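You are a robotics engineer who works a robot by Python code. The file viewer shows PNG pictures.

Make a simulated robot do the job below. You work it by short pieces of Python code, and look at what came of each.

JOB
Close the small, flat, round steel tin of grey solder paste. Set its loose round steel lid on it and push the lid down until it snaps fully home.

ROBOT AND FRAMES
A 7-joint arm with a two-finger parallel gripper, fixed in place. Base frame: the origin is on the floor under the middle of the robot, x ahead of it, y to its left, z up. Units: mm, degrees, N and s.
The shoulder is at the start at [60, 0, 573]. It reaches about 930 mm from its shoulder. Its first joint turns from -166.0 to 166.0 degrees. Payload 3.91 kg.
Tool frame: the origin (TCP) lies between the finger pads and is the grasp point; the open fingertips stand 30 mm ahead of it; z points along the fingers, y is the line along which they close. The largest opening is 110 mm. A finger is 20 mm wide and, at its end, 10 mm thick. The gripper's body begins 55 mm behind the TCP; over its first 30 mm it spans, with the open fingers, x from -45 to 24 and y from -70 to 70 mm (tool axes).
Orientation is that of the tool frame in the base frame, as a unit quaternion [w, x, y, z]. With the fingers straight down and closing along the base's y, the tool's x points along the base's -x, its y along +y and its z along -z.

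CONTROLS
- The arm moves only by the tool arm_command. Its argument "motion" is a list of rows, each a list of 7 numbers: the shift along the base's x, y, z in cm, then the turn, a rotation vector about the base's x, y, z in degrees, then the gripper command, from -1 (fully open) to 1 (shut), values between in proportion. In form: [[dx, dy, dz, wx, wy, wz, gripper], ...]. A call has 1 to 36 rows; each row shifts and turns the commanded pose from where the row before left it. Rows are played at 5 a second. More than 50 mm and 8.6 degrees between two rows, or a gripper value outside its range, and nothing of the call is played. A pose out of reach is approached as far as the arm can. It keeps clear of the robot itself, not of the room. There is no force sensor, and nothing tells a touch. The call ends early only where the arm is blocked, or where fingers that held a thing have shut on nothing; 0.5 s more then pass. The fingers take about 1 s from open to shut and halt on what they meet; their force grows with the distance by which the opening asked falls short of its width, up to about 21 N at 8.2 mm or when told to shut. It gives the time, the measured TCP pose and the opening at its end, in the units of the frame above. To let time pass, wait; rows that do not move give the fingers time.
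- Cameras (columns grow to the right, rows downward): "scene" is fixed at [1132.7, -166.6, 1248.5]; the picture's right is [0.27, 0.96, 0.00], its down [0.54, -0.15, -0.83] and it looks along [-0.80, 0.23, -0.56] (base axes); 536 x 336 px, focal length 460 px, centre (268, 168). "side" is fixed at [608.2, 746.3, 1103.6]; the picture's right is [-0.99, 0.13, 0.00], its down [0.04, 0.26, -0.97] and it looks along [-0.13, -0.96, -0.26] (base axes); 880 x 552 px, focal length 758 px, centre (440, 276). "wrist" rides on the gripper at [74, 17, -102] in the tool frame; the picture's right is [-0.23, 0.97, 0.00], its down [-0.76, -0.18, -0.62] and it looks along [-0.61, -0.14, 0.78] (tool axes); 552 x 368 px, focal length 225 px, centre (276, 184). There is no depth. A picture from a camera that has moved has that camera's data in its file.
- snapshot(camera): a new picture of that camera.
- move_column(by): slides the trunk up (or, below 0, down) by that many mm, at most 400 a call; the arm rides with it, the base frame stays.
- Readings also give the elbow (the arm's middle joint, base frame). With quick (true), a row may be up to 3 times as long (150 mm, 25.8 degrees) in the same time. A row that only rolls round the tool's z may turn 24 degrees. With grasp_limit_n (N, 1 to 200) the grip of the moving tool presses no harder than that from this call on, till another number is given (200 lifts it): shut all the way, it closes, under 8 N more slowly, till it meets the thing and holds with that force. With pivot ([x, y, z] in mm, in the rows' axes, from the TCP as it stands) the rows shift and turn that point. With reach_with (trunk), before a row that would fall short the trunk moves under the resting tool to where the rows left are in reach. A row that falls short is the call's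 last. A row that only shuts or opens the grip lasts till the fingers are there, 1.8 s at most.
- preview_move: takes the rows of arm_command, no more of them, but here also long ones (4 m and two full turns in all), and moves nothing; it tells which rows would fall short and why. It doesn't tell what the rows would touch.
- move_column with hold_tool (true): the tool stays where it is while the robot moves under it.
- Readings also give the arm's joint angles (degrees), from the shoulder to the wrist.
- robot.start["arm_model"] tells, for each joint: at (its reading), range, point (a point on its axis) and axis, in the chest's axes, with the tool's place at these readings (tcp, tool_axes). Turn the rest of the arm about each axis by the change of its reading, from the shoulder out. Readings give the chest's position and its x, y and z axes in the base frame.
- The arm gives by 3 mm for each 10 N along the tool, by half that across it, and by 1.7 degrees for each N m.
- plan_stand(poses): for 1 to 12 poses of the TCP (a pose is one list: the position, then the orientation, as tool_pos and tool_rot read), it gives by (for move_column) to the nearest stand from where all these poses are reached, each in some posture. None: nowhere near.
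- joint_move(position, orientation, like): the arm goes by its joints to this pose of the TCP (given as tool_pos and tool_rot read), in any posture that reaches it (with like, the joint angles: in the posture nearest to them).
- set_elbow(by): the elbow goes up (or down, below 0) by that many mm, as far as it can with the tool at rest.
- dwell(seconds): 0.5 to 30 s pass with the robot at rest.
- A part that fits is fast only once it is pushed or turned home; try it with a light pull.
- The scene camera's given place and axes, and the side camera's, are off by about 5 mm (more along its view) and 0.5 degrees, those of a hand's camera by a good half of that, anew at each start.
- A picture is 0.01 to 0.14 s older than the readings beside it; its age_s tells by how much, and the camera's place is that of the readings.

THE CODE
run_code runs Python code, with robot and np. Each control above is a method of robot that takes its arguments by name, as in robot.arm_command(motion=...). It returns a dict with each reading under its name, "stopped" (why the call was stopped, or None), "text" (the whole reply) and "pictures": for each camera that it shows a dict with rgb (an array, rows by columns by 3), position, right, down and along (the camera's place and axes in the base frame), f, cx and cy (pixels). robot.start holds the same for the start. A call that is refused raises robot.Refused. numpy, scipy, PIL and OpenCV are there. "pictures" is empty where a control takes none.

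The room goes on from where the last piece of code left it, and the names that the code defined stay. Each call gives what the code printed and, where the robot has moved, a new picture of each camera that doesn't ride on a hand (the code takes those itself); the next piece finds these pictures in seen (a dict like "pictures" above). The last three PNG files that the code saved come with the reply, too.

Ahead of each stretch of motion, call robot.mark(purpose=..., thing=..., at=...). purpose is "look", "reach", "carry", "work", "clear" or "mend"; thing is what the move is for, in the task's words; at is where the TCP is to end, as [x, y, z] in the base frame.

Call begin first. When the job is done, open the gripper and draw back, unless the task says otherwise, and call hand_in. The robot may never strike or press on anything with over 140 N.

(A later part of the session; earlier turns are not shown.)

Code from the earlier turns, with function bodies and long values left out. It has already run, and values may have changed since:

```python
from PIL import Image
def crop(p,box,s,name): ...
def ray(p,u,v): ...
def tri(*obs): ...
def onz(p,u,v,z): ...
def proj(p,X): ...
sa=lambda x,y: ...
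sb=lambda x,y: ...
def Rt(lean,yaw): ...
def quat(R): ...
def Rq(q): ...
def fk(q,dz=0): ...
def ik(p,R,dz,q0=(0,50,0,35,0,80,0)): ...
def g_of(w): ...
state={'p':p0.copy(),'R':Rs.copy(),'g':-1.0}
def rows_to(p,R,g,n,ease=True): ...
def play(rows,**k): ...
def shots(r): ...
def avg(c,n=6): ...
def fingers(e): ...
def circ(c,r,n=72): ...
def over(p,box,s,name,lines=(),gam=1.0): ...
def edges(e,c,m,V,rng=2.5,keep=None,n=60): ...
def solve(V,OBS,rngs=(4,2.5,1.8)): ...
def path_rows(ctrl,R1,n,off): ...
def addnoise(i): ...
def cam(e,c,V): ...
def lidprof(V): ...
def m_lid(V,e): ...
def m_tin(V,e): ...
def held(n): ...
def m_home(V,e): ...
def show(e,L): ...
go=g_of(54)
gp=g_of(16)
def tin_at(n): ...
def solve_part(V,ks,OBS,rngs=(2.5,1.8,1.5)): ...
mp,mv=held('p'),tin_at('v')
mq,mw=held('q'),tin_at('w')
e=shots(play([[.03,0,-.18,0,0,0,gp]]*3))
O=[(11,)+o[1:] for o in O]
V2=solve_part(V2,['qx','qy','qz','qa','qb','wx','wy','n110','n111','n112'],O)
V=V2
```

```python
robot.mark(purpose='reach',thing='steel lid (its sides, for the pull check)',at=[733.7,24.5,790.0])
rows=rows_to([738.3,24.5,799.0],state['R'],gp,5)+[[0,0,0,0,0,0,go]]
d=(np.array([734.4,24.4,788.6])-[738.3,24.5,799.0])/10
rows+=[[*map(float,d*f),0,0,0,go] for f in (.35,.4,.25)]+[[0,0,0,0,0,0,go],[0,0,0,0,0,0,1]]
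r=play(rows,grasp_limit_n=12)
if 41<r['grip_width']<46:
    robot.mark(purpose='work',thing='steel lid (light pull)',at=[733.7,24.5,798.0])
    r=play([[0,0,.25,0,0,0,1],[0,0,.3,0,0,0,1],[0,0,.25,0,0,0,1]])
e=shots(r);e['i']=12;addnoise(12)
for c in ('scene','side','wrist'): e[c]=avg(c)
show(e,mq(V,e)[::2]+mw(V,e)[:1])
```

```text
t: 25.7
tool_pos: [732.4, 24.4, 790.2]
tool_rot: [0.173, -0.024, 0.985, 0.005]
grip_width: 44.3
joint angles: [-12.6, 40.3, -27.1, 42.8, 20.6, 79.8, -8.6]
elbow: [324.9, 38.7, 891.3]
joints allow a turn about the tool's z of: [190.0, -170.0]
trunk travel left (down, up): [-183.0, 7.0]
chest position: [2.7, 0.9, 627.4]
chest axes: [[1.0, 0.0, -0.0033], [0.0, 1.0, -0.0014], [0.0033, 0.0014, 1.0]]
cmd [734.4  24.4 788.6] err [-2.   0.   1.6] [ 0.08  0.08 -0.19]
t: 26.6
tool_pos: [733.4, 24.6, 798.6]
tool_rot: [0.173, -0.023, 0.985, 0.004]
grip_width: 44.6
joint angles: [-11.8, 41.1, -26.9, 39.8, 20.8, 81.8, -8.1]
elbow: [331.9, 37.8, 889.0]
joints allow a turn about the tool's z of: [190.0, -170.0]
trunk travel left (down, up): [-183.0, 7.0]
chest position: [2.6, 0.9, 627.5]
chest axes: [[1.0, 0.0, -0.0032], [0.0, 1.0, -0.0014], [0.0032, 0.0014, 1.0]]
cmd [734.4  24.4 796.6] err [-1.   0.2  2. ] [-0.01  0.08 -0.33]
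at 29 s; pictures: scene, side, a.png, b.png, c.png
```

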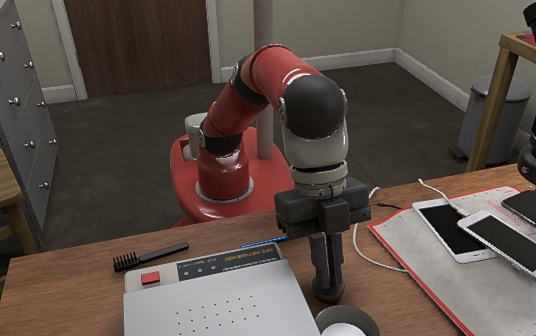

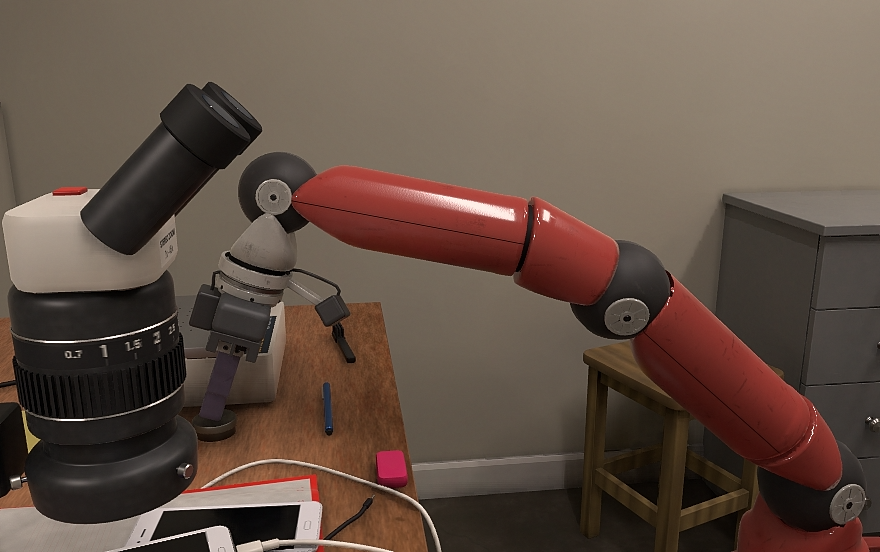

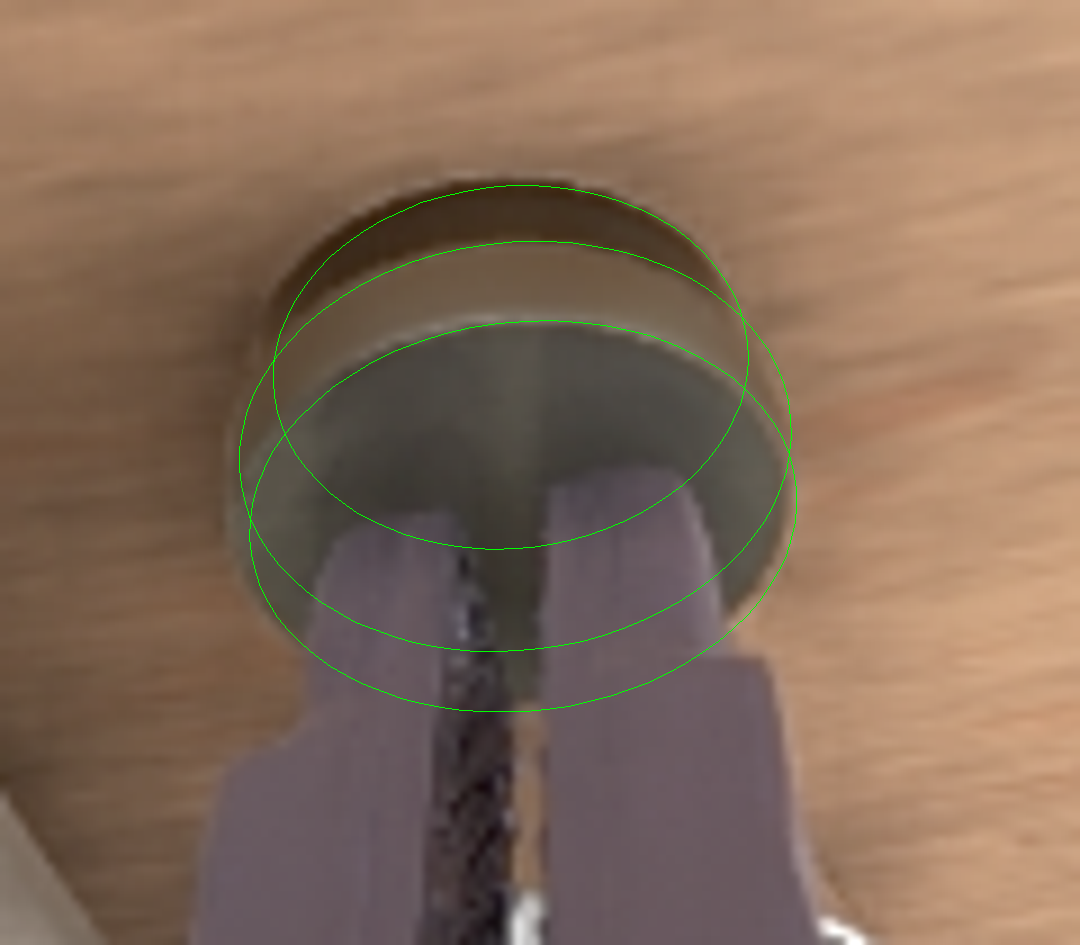

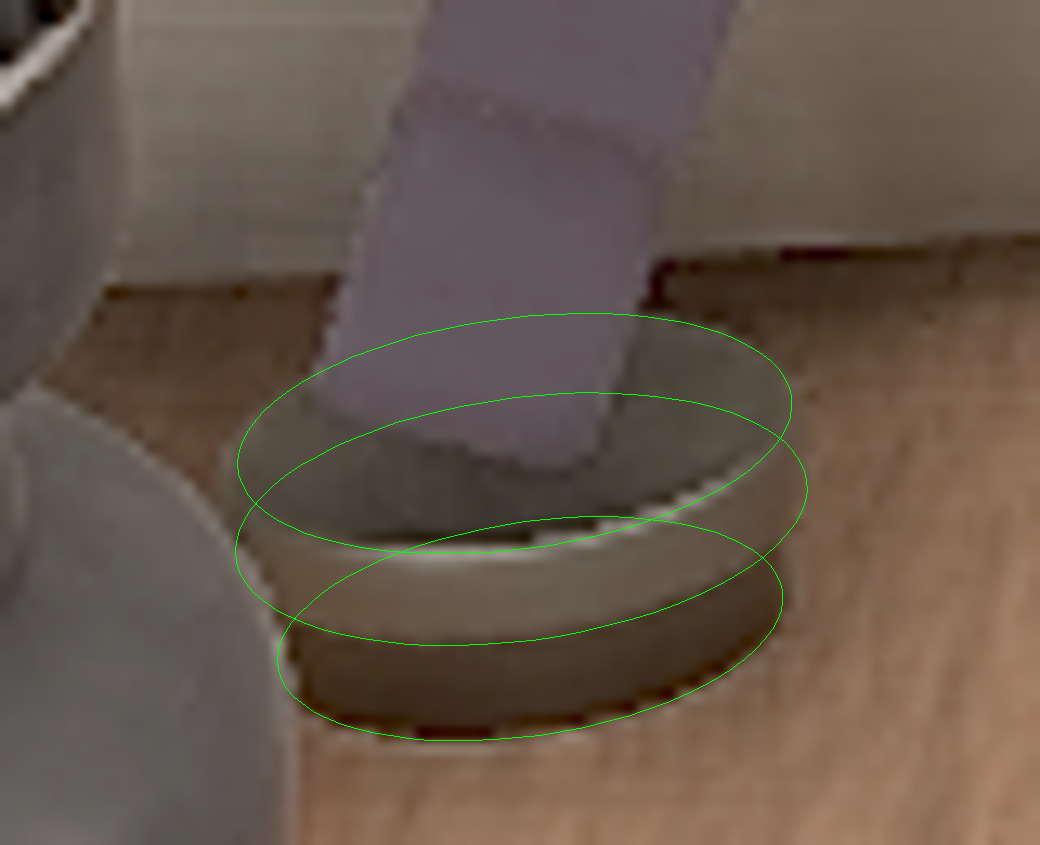

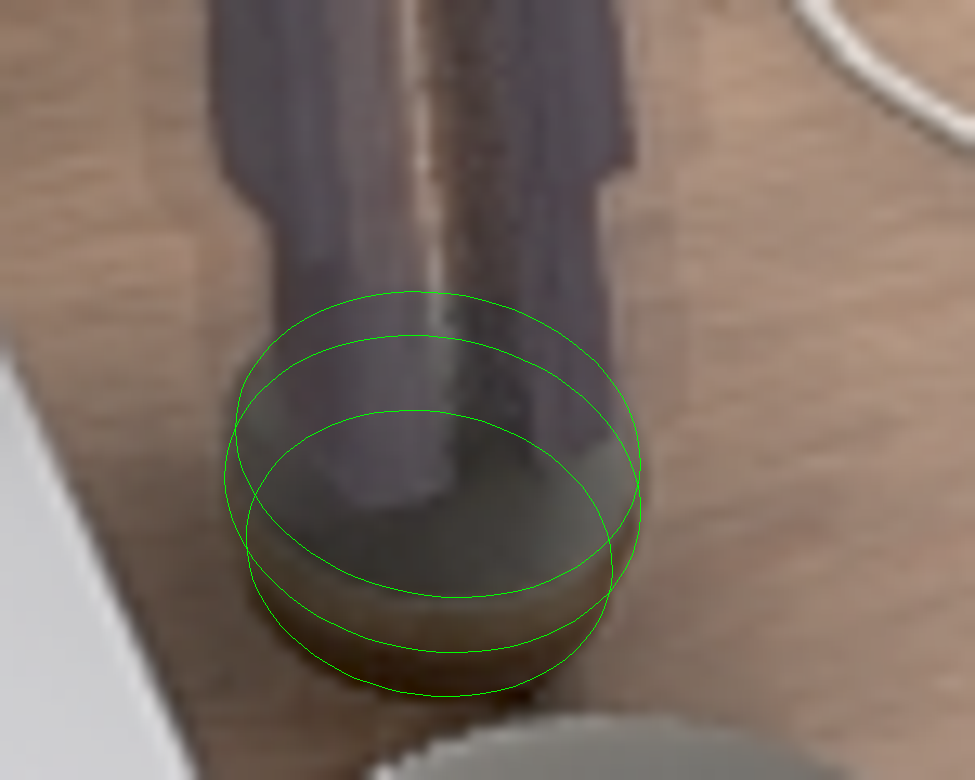

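```python
for c in ('scene','side','wrist'): e[c]=avg(c)
O=[(12,'wrist',mw,lambda q,n:q[1]<113),(12,'wrist',mq,lambda q,n:q[1]<146),
(12,'side',mq,lambda q,n:not(197<q[0]<227 and q[1]<420) and q[0]>197),(12,'side',mw,lambda q,n:q[0]>199 and q[1]>430),
(12,'scene',mq,lambda q,n:q[1]>282),(12,'scene',mw,lambda q,n:296<q[1]<302)]
V.update(n121=1.)
V=solve_part(V,['qx','qy','qz','qa','qb','wx','wy','n120','n121','n122'],O)
show(e,mq(V,e)[::2]+mw(V,e)[:1])
```

```text
qx=739.66±0.17, qy=23.68±0.14, qz=758.94±0.12, qa=-0.31±0.42, qb=-0.20±0.56, wx=739.66±0.12, wy=23.83±0.12, n120=0.33±0.32, n121=0.82±0.13, n122=0.75±0.39
[(4, 0.96), (33, 0.32), (51, 0.75), (49, 0.85), (35, 0.54), (34, 1.0), (18, 1.1)]
at 29 s; pictures: a.png, b.png, c.png
```

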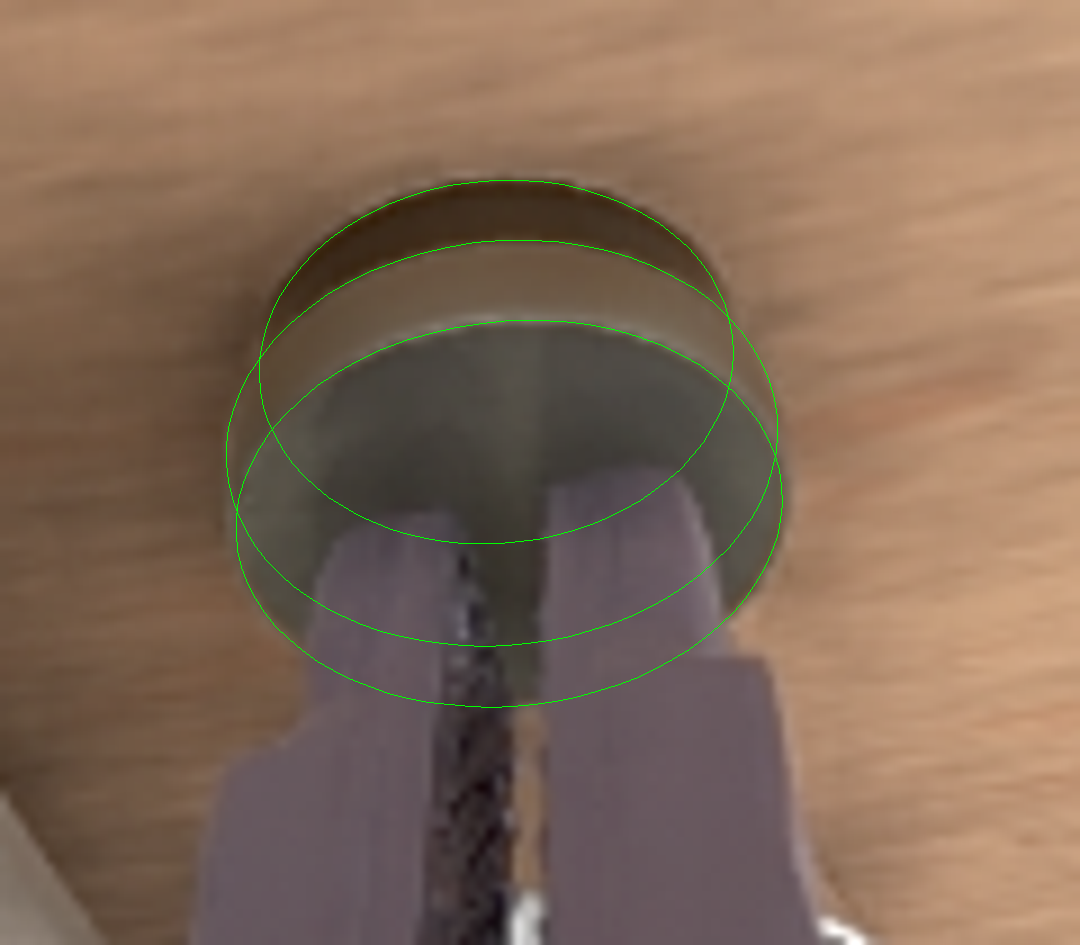

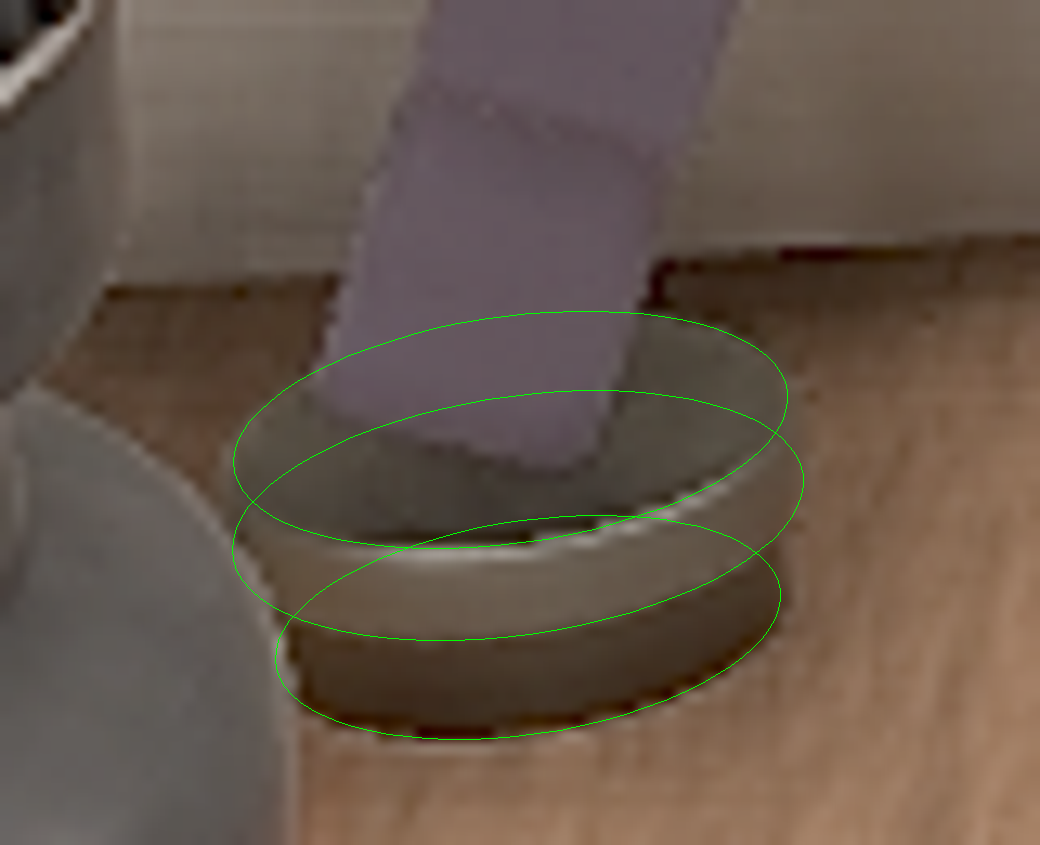

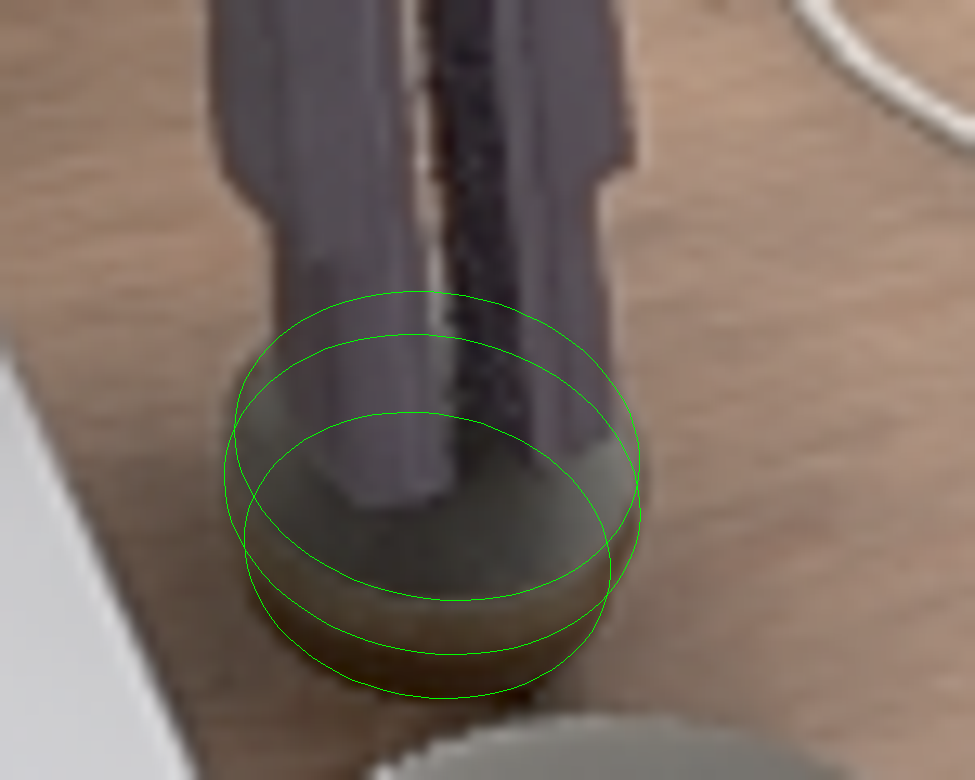

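```python
robot.mark(purpose='mend',thing='steel lid (grip anew for the pull check)',at=[730.4,24.0,785.0])
d=(np.array([731.8,24.1,783.5])-state['p'])/10
rows=[[0,0,0,0,0,0,go]]+[[*map(float,d*f),0,0,0,go] for f in (.35,.4,.25)]+[[0,0,0,0,0,0,go],[0,0,0,0,0,0,1]]
r=play(rows,grasp_limit_n=200)
e1=shots(r);e1['i']=13
if 41<r['grip_width']<46:
    robot.mark(purpose='work',thing='steel lid (light pull)',at=[730.4,24.0,791.0])
    r=play([[0,0,.2,0,0,0,1]]*3)
e=shots(r);e['i']=14;addnoise(14)
def pair(c,box,s,name,es,L=(),gam=.6):
    ims=[]
    for x in es:
        over(cam(x,c,V),box,s,'/tmp/_t.png',L,gam);ims.append(np.array(Image.open('/tmp/_t.png')))
    Image.fromarray(np.hstack(ims)).save(name)
L=mq(V,e)[::2]+mw(V,e)[:1]
pair('wrist',(215,80,335,185),6,'a.png',[e1,e])
pair('side',(180,390,250,450),10,'b.png',[e1,e],L)
pair('scene',(295,250,370,310),10,'c.png',[e1,e],L)
```

```text
t: 31.6
tool_pos: [732.2, 23.6, 783.8]
tool_rot: [0.173, -0.024, 0.985, 0.006]
grip_width: 44.3
joint angles: [-12.8, 39.6, -26.8, 45.0, 20.2, 78.3, -8.9]
elbow: [323.5, 39.5, 893.7]
joints allow a turn about the tool's z of: [190.0, -170.0]
trunk travel left (down, up): [-183.0, 7.0]
chest position: [2.6, 0.9, 627.4]
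chest axes: [[1.0, 0.0, -0.0033], [0.0, 1.0, -0.0014], [0.0033, 0.0014, 1.0]]
cmd [731.8  24.1 783.5] err [ 0.4 -0.5  0.3] [ 0.2   0.08 -0.17]
t: 32.6
tool_pos: [730.7, 24.6, 790.6]
tool_rot: [0.173, -0.024, 0.985, 0.007]
grip_width: 44.3
joint angles: [-12.6, 39.9, -26.8, 43.5, 20.2, 79.5, -8.6]
elbow: [320.7, 44.8, 896.4]
joints allow a turn about the tool's z of: [190.0, -170.0]
trunk travel left (down, up): [-183.0, 7.0]
chest position: [2.7, 0.9, 627.4]
chest axes: [[1.0, 0.0, -0.0033], [0.0, 1.0, -0.0014], [0.0033, 0.0014, 1.0]]
cmd [731.8  24.1 789.5] err [-1.1  0.5  1.1] [ 0.31  0.09 -0.15]
at 33 s; pictures: scene, side, b.png, _t.png, c.png
```

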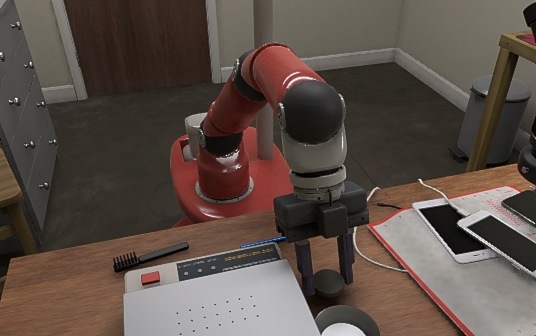

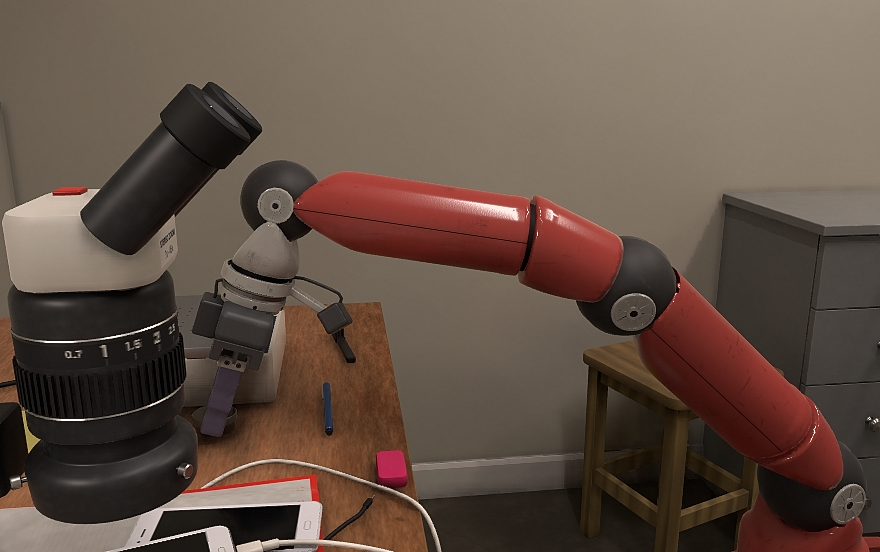

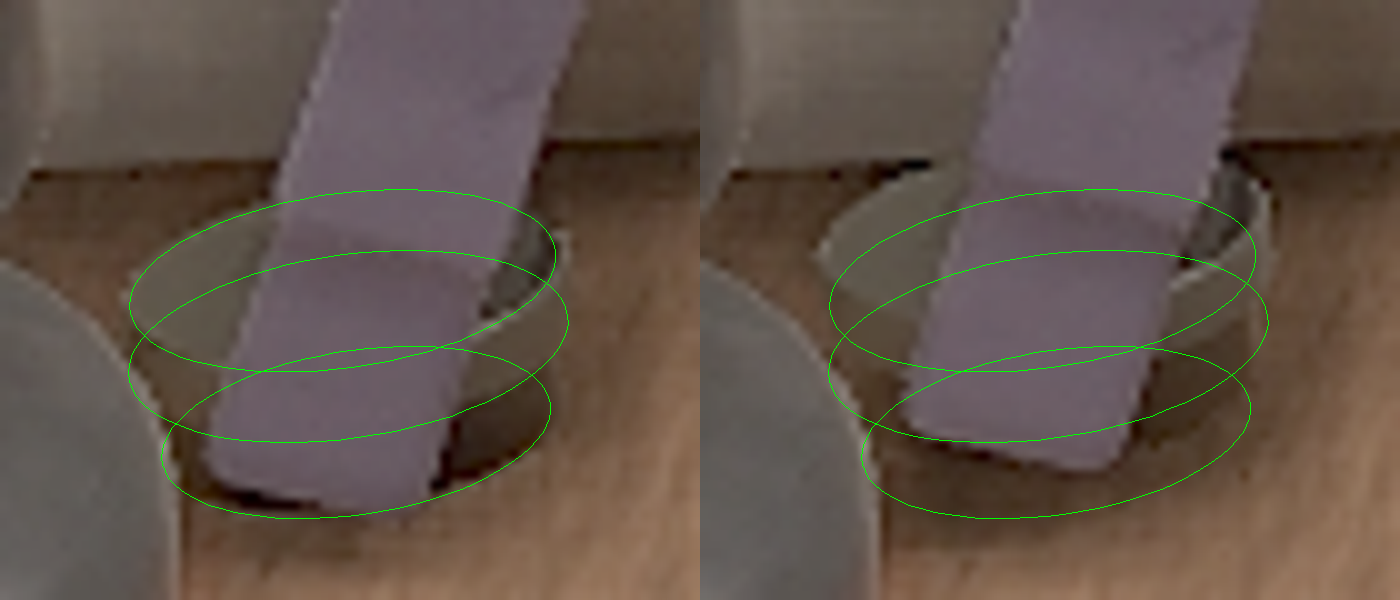

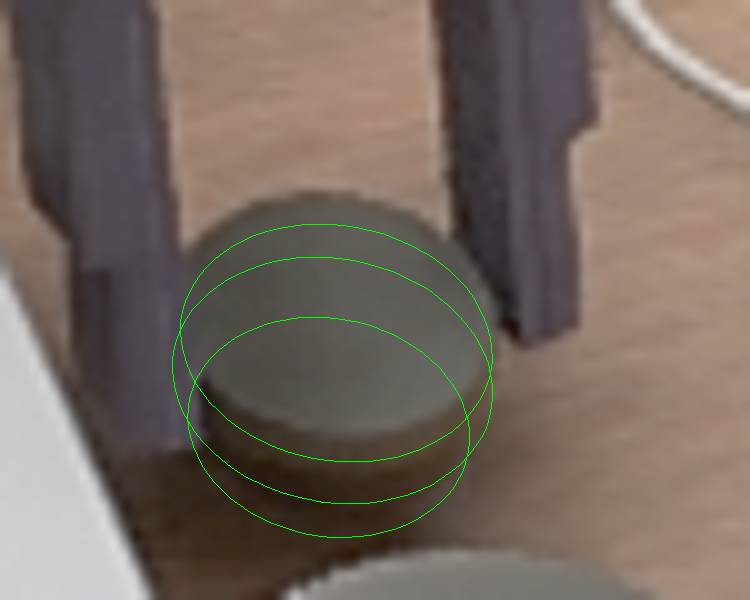

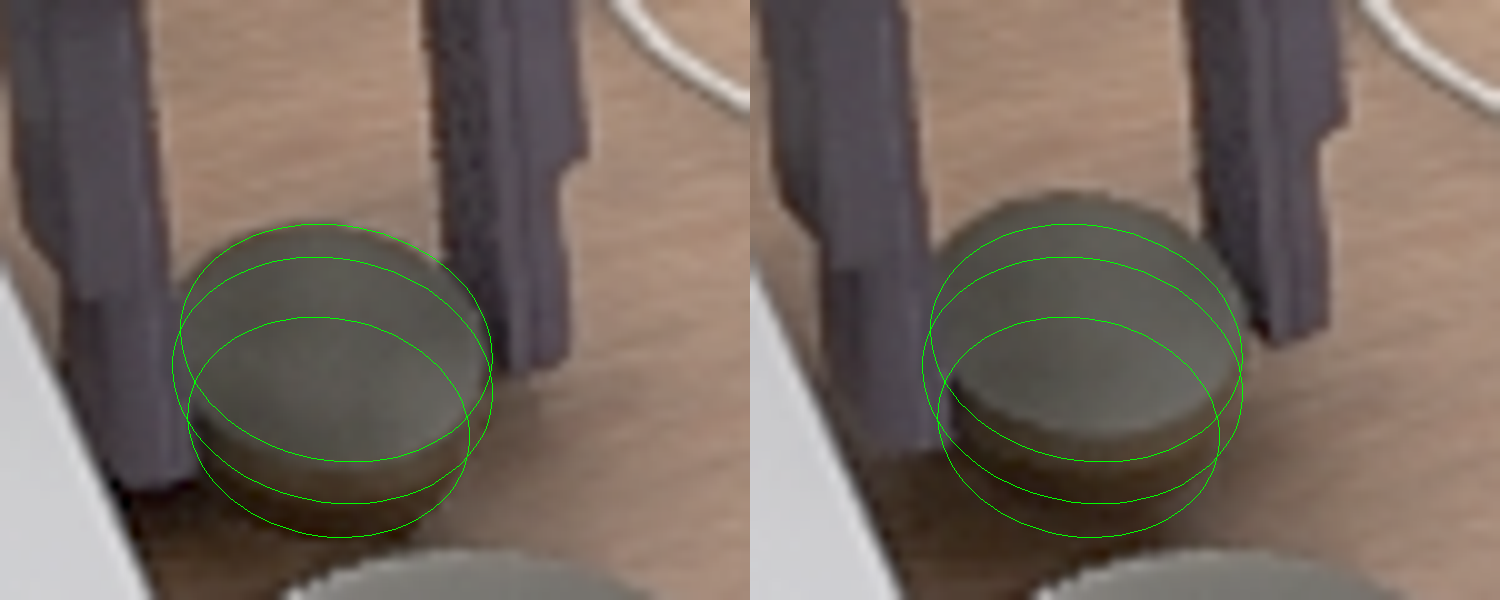

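View /workdir/runs/start0/a.png

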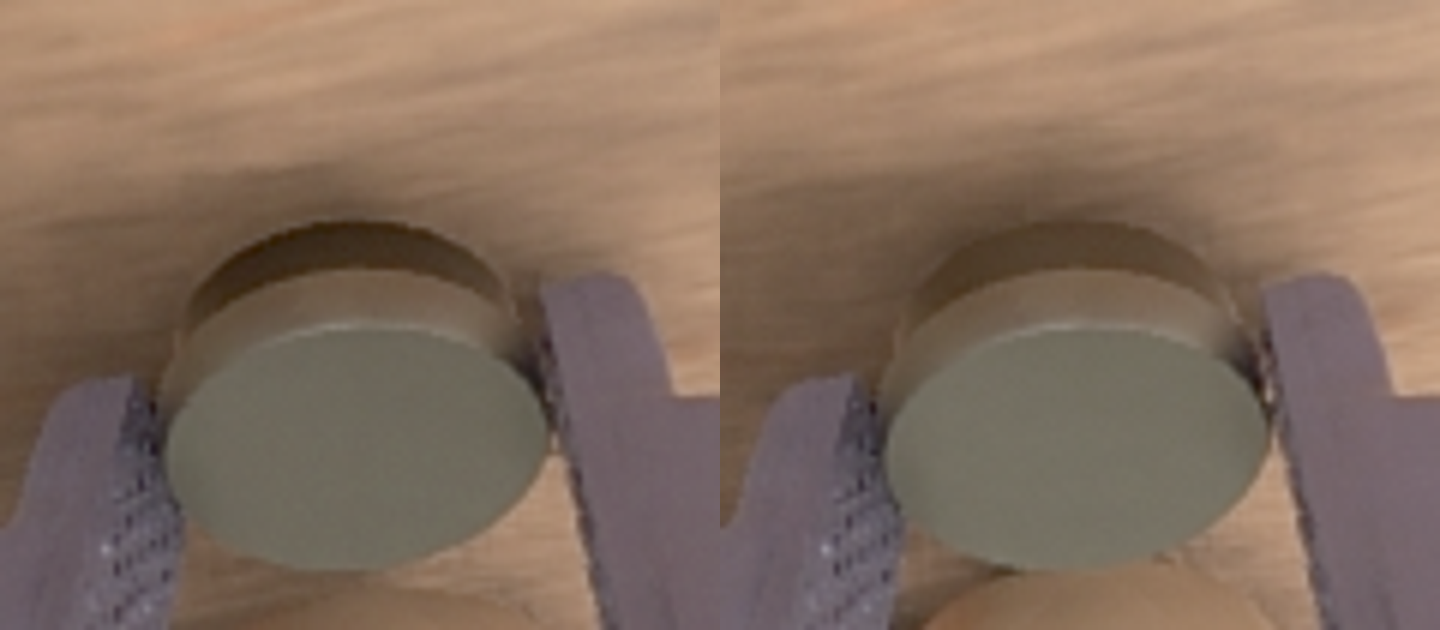

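```python
robot.mark(purpose='carry',thing='closed tin of solder paste',at=[731.0,24.0,784.2])
r=play([[0,0,-.25,0,0,0,1],[0,0,-.25,0,0,0,1],[0,0,-.16,0,0,0,1]])
g2=g_of(60)
st=dict(state);state['g']=g2
c0=state['p'].copy()
rows,Q,T=path_rows([c0,c0+[-6,0,28],c0+[-25,3,55],[610,50,890]],state['R'],9,np.zeros(3))
state['g']=st['g']
for w,g in zip(rows[-3:],(g_of(76),g_of(93),-1.0)): w[6]=g
rows=[[0,0,0,0,0,0,g2]]+rows
pv=robot.preview_move(motion=rows)['text'];print(pv)
if 'every row' in pv:
    robot.mark(purpose='clear',thing='closed tin of solder paste',at=[610,50,890])
    e=shots(play(rows));e['i']=15
    for c in ('scene','side'): e[c]=avg(c)
    O=[(15,'side',mq,lambda q,n:not(q[0]<197 and q[1]>425)),(15,'side',mw,lambda q,n:q[0]>199 and q[1]>430),
    (15,'scene',mq,None),(15,'scene',mw,lambda q,n:296<q[1]<302)]
    V=solve_part(V,['qx','qy','qz','qa','qb','wx','wy'],O)
    over(e['side'],(170,340,400,470),5,'a.png',gam=.8)
    over(e['scene'],(190,205,390,336),6,'b.png',gam=.8)
```

```text
t: 33.7
tool_pos: [732.1, 24.1, 783.7]
tool_rot: [0.174, -0.025, 0.984, 0.005]
grip_width: 44.3
joint angles: [-14.1, 39.8, -29.6, 45.4, 22.3, 78.4, -9.7]
elbow: [323.1, 43.0, 893.3]
joints allow a turn about the tool's z of: [190.0, -170.0]
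trunk travel left (down, up): [-183.0, 7.0]
chest position: [2.6, 0.9, 627.7]
chest axes: [[1.0, 0.0, -0.0031], [0.0, 1.0, -0.0015], [0.0031, 0.0015, 1.0]]
cmd [731.8  24.1 782.9] err [0.3 0.  0.8] [ 0.07 -0.05 -0.08]
every row is in reach
t: 36.3
tool_pos: [607.4, 50.4, 890.8]
tool_rot: [0.171, -0.025, 0.985, 0.005]
grip_width: 110.1
joint angles: [-25.7, 19.4, -31.4, 60.1, 12.0, 83.2, -4.8]
elbow: [207.5, 48.9, 971.1]
joints allow a turn about the tool's z of: [190.0, -170.0]
trunk travel left (down, up): [-183.0, 7.0]
chest position: [1.5, 1.7, 628.2]
chest axes: [[1.0, 0.0, -0.0021], [0.0, 1.0, -0.0015], [0.0021, 0.0015, 1.0]]
cmd [610.  50. 890.] err [-2.6  0.4  0.8] [ 0.06  0.3  -0.08]
qx=739.13±0.08, qy=23.35±0.11, qz=758.87±0.07, qa=-0.39±0.22, qb=-0.10±0.32, wx=739.23±0.16, wy=23.49±0.15
[(1, 0.0), (81, 0.73), (35, 0.6), (80, 1.04), (18, 0.78)]
at 36 s; pictures: scene, side, a.png, b.png
```

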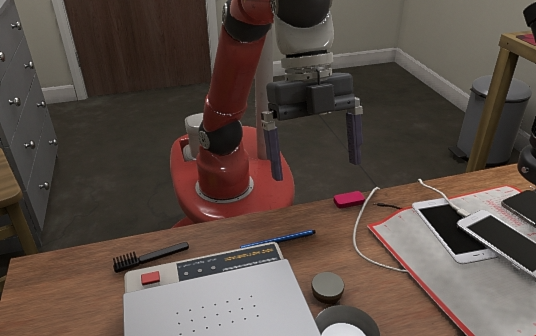

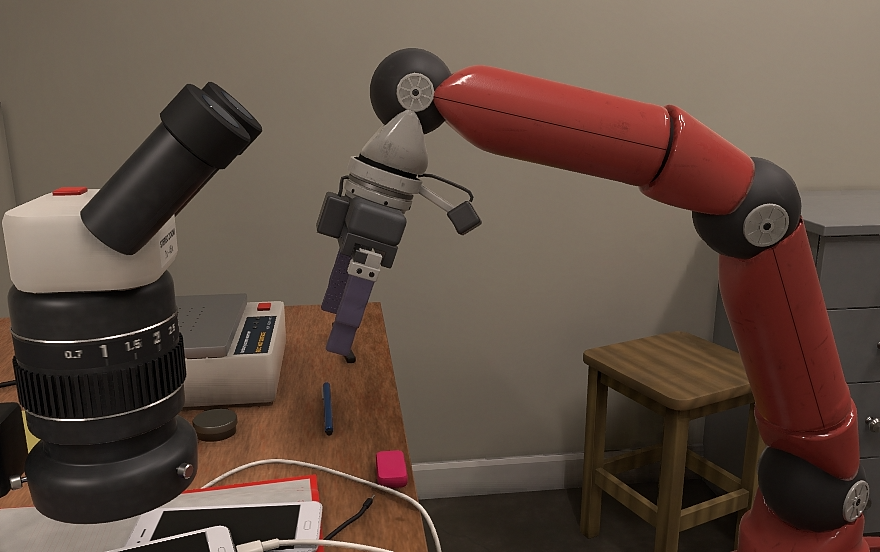

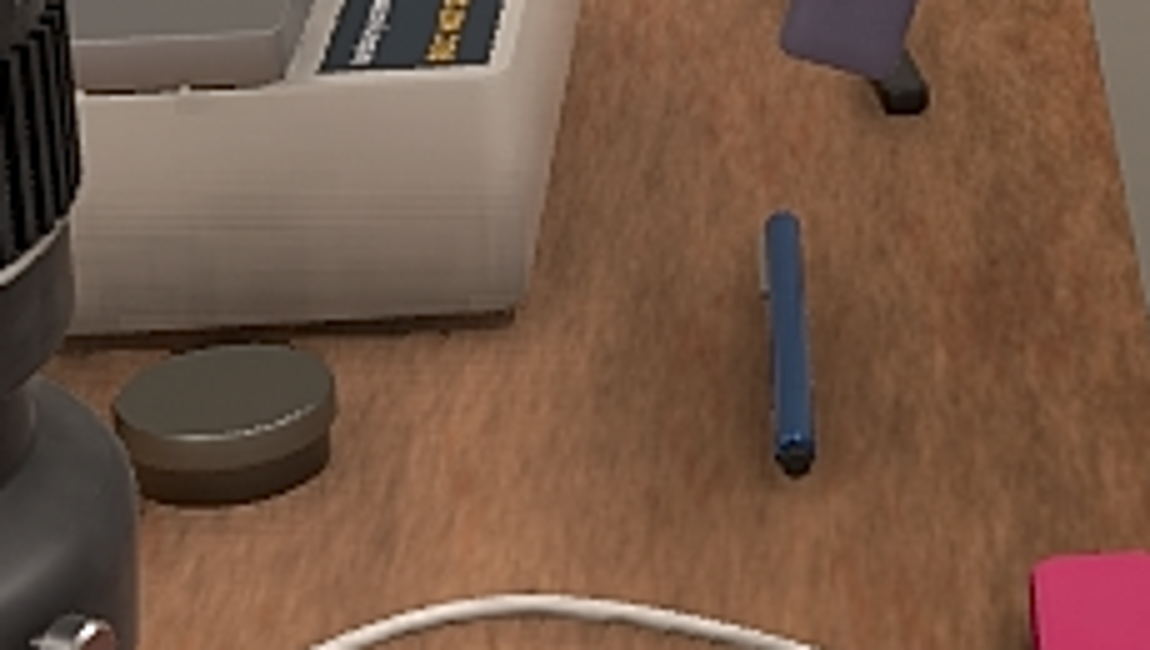

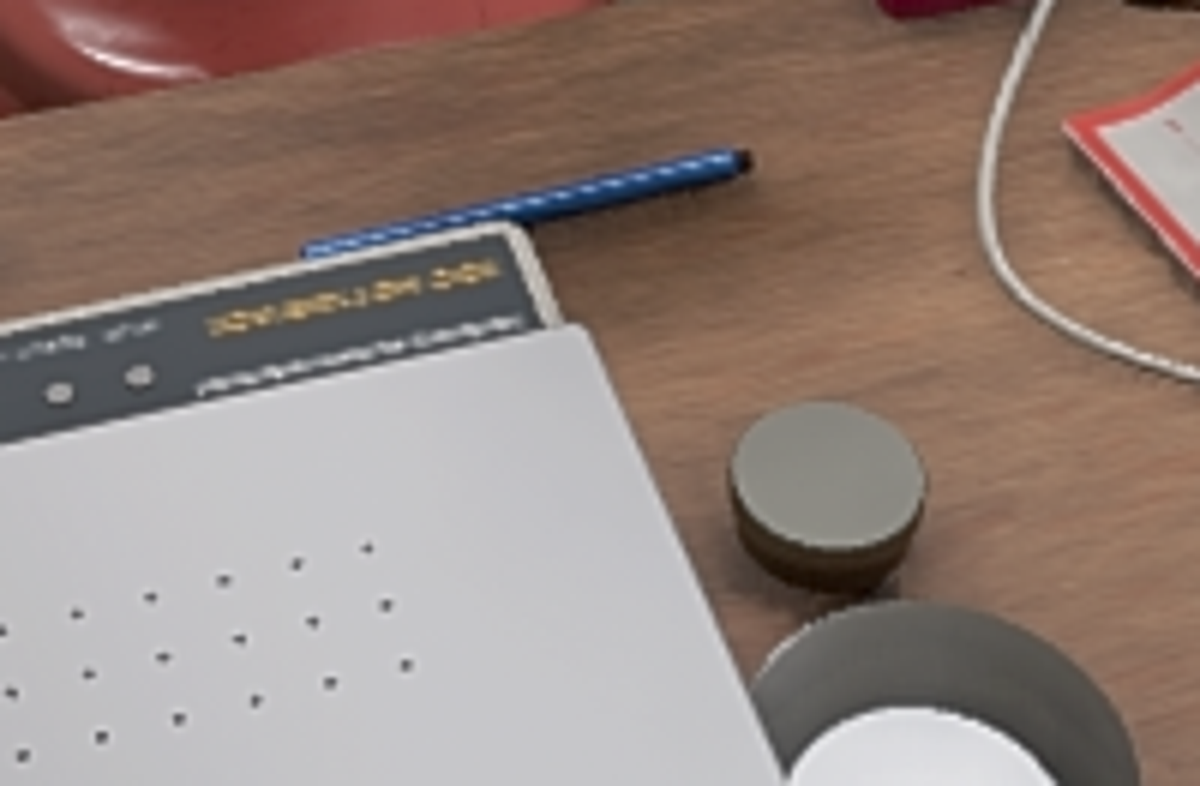

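Request:
hand_in()

```text
Handed in.
```

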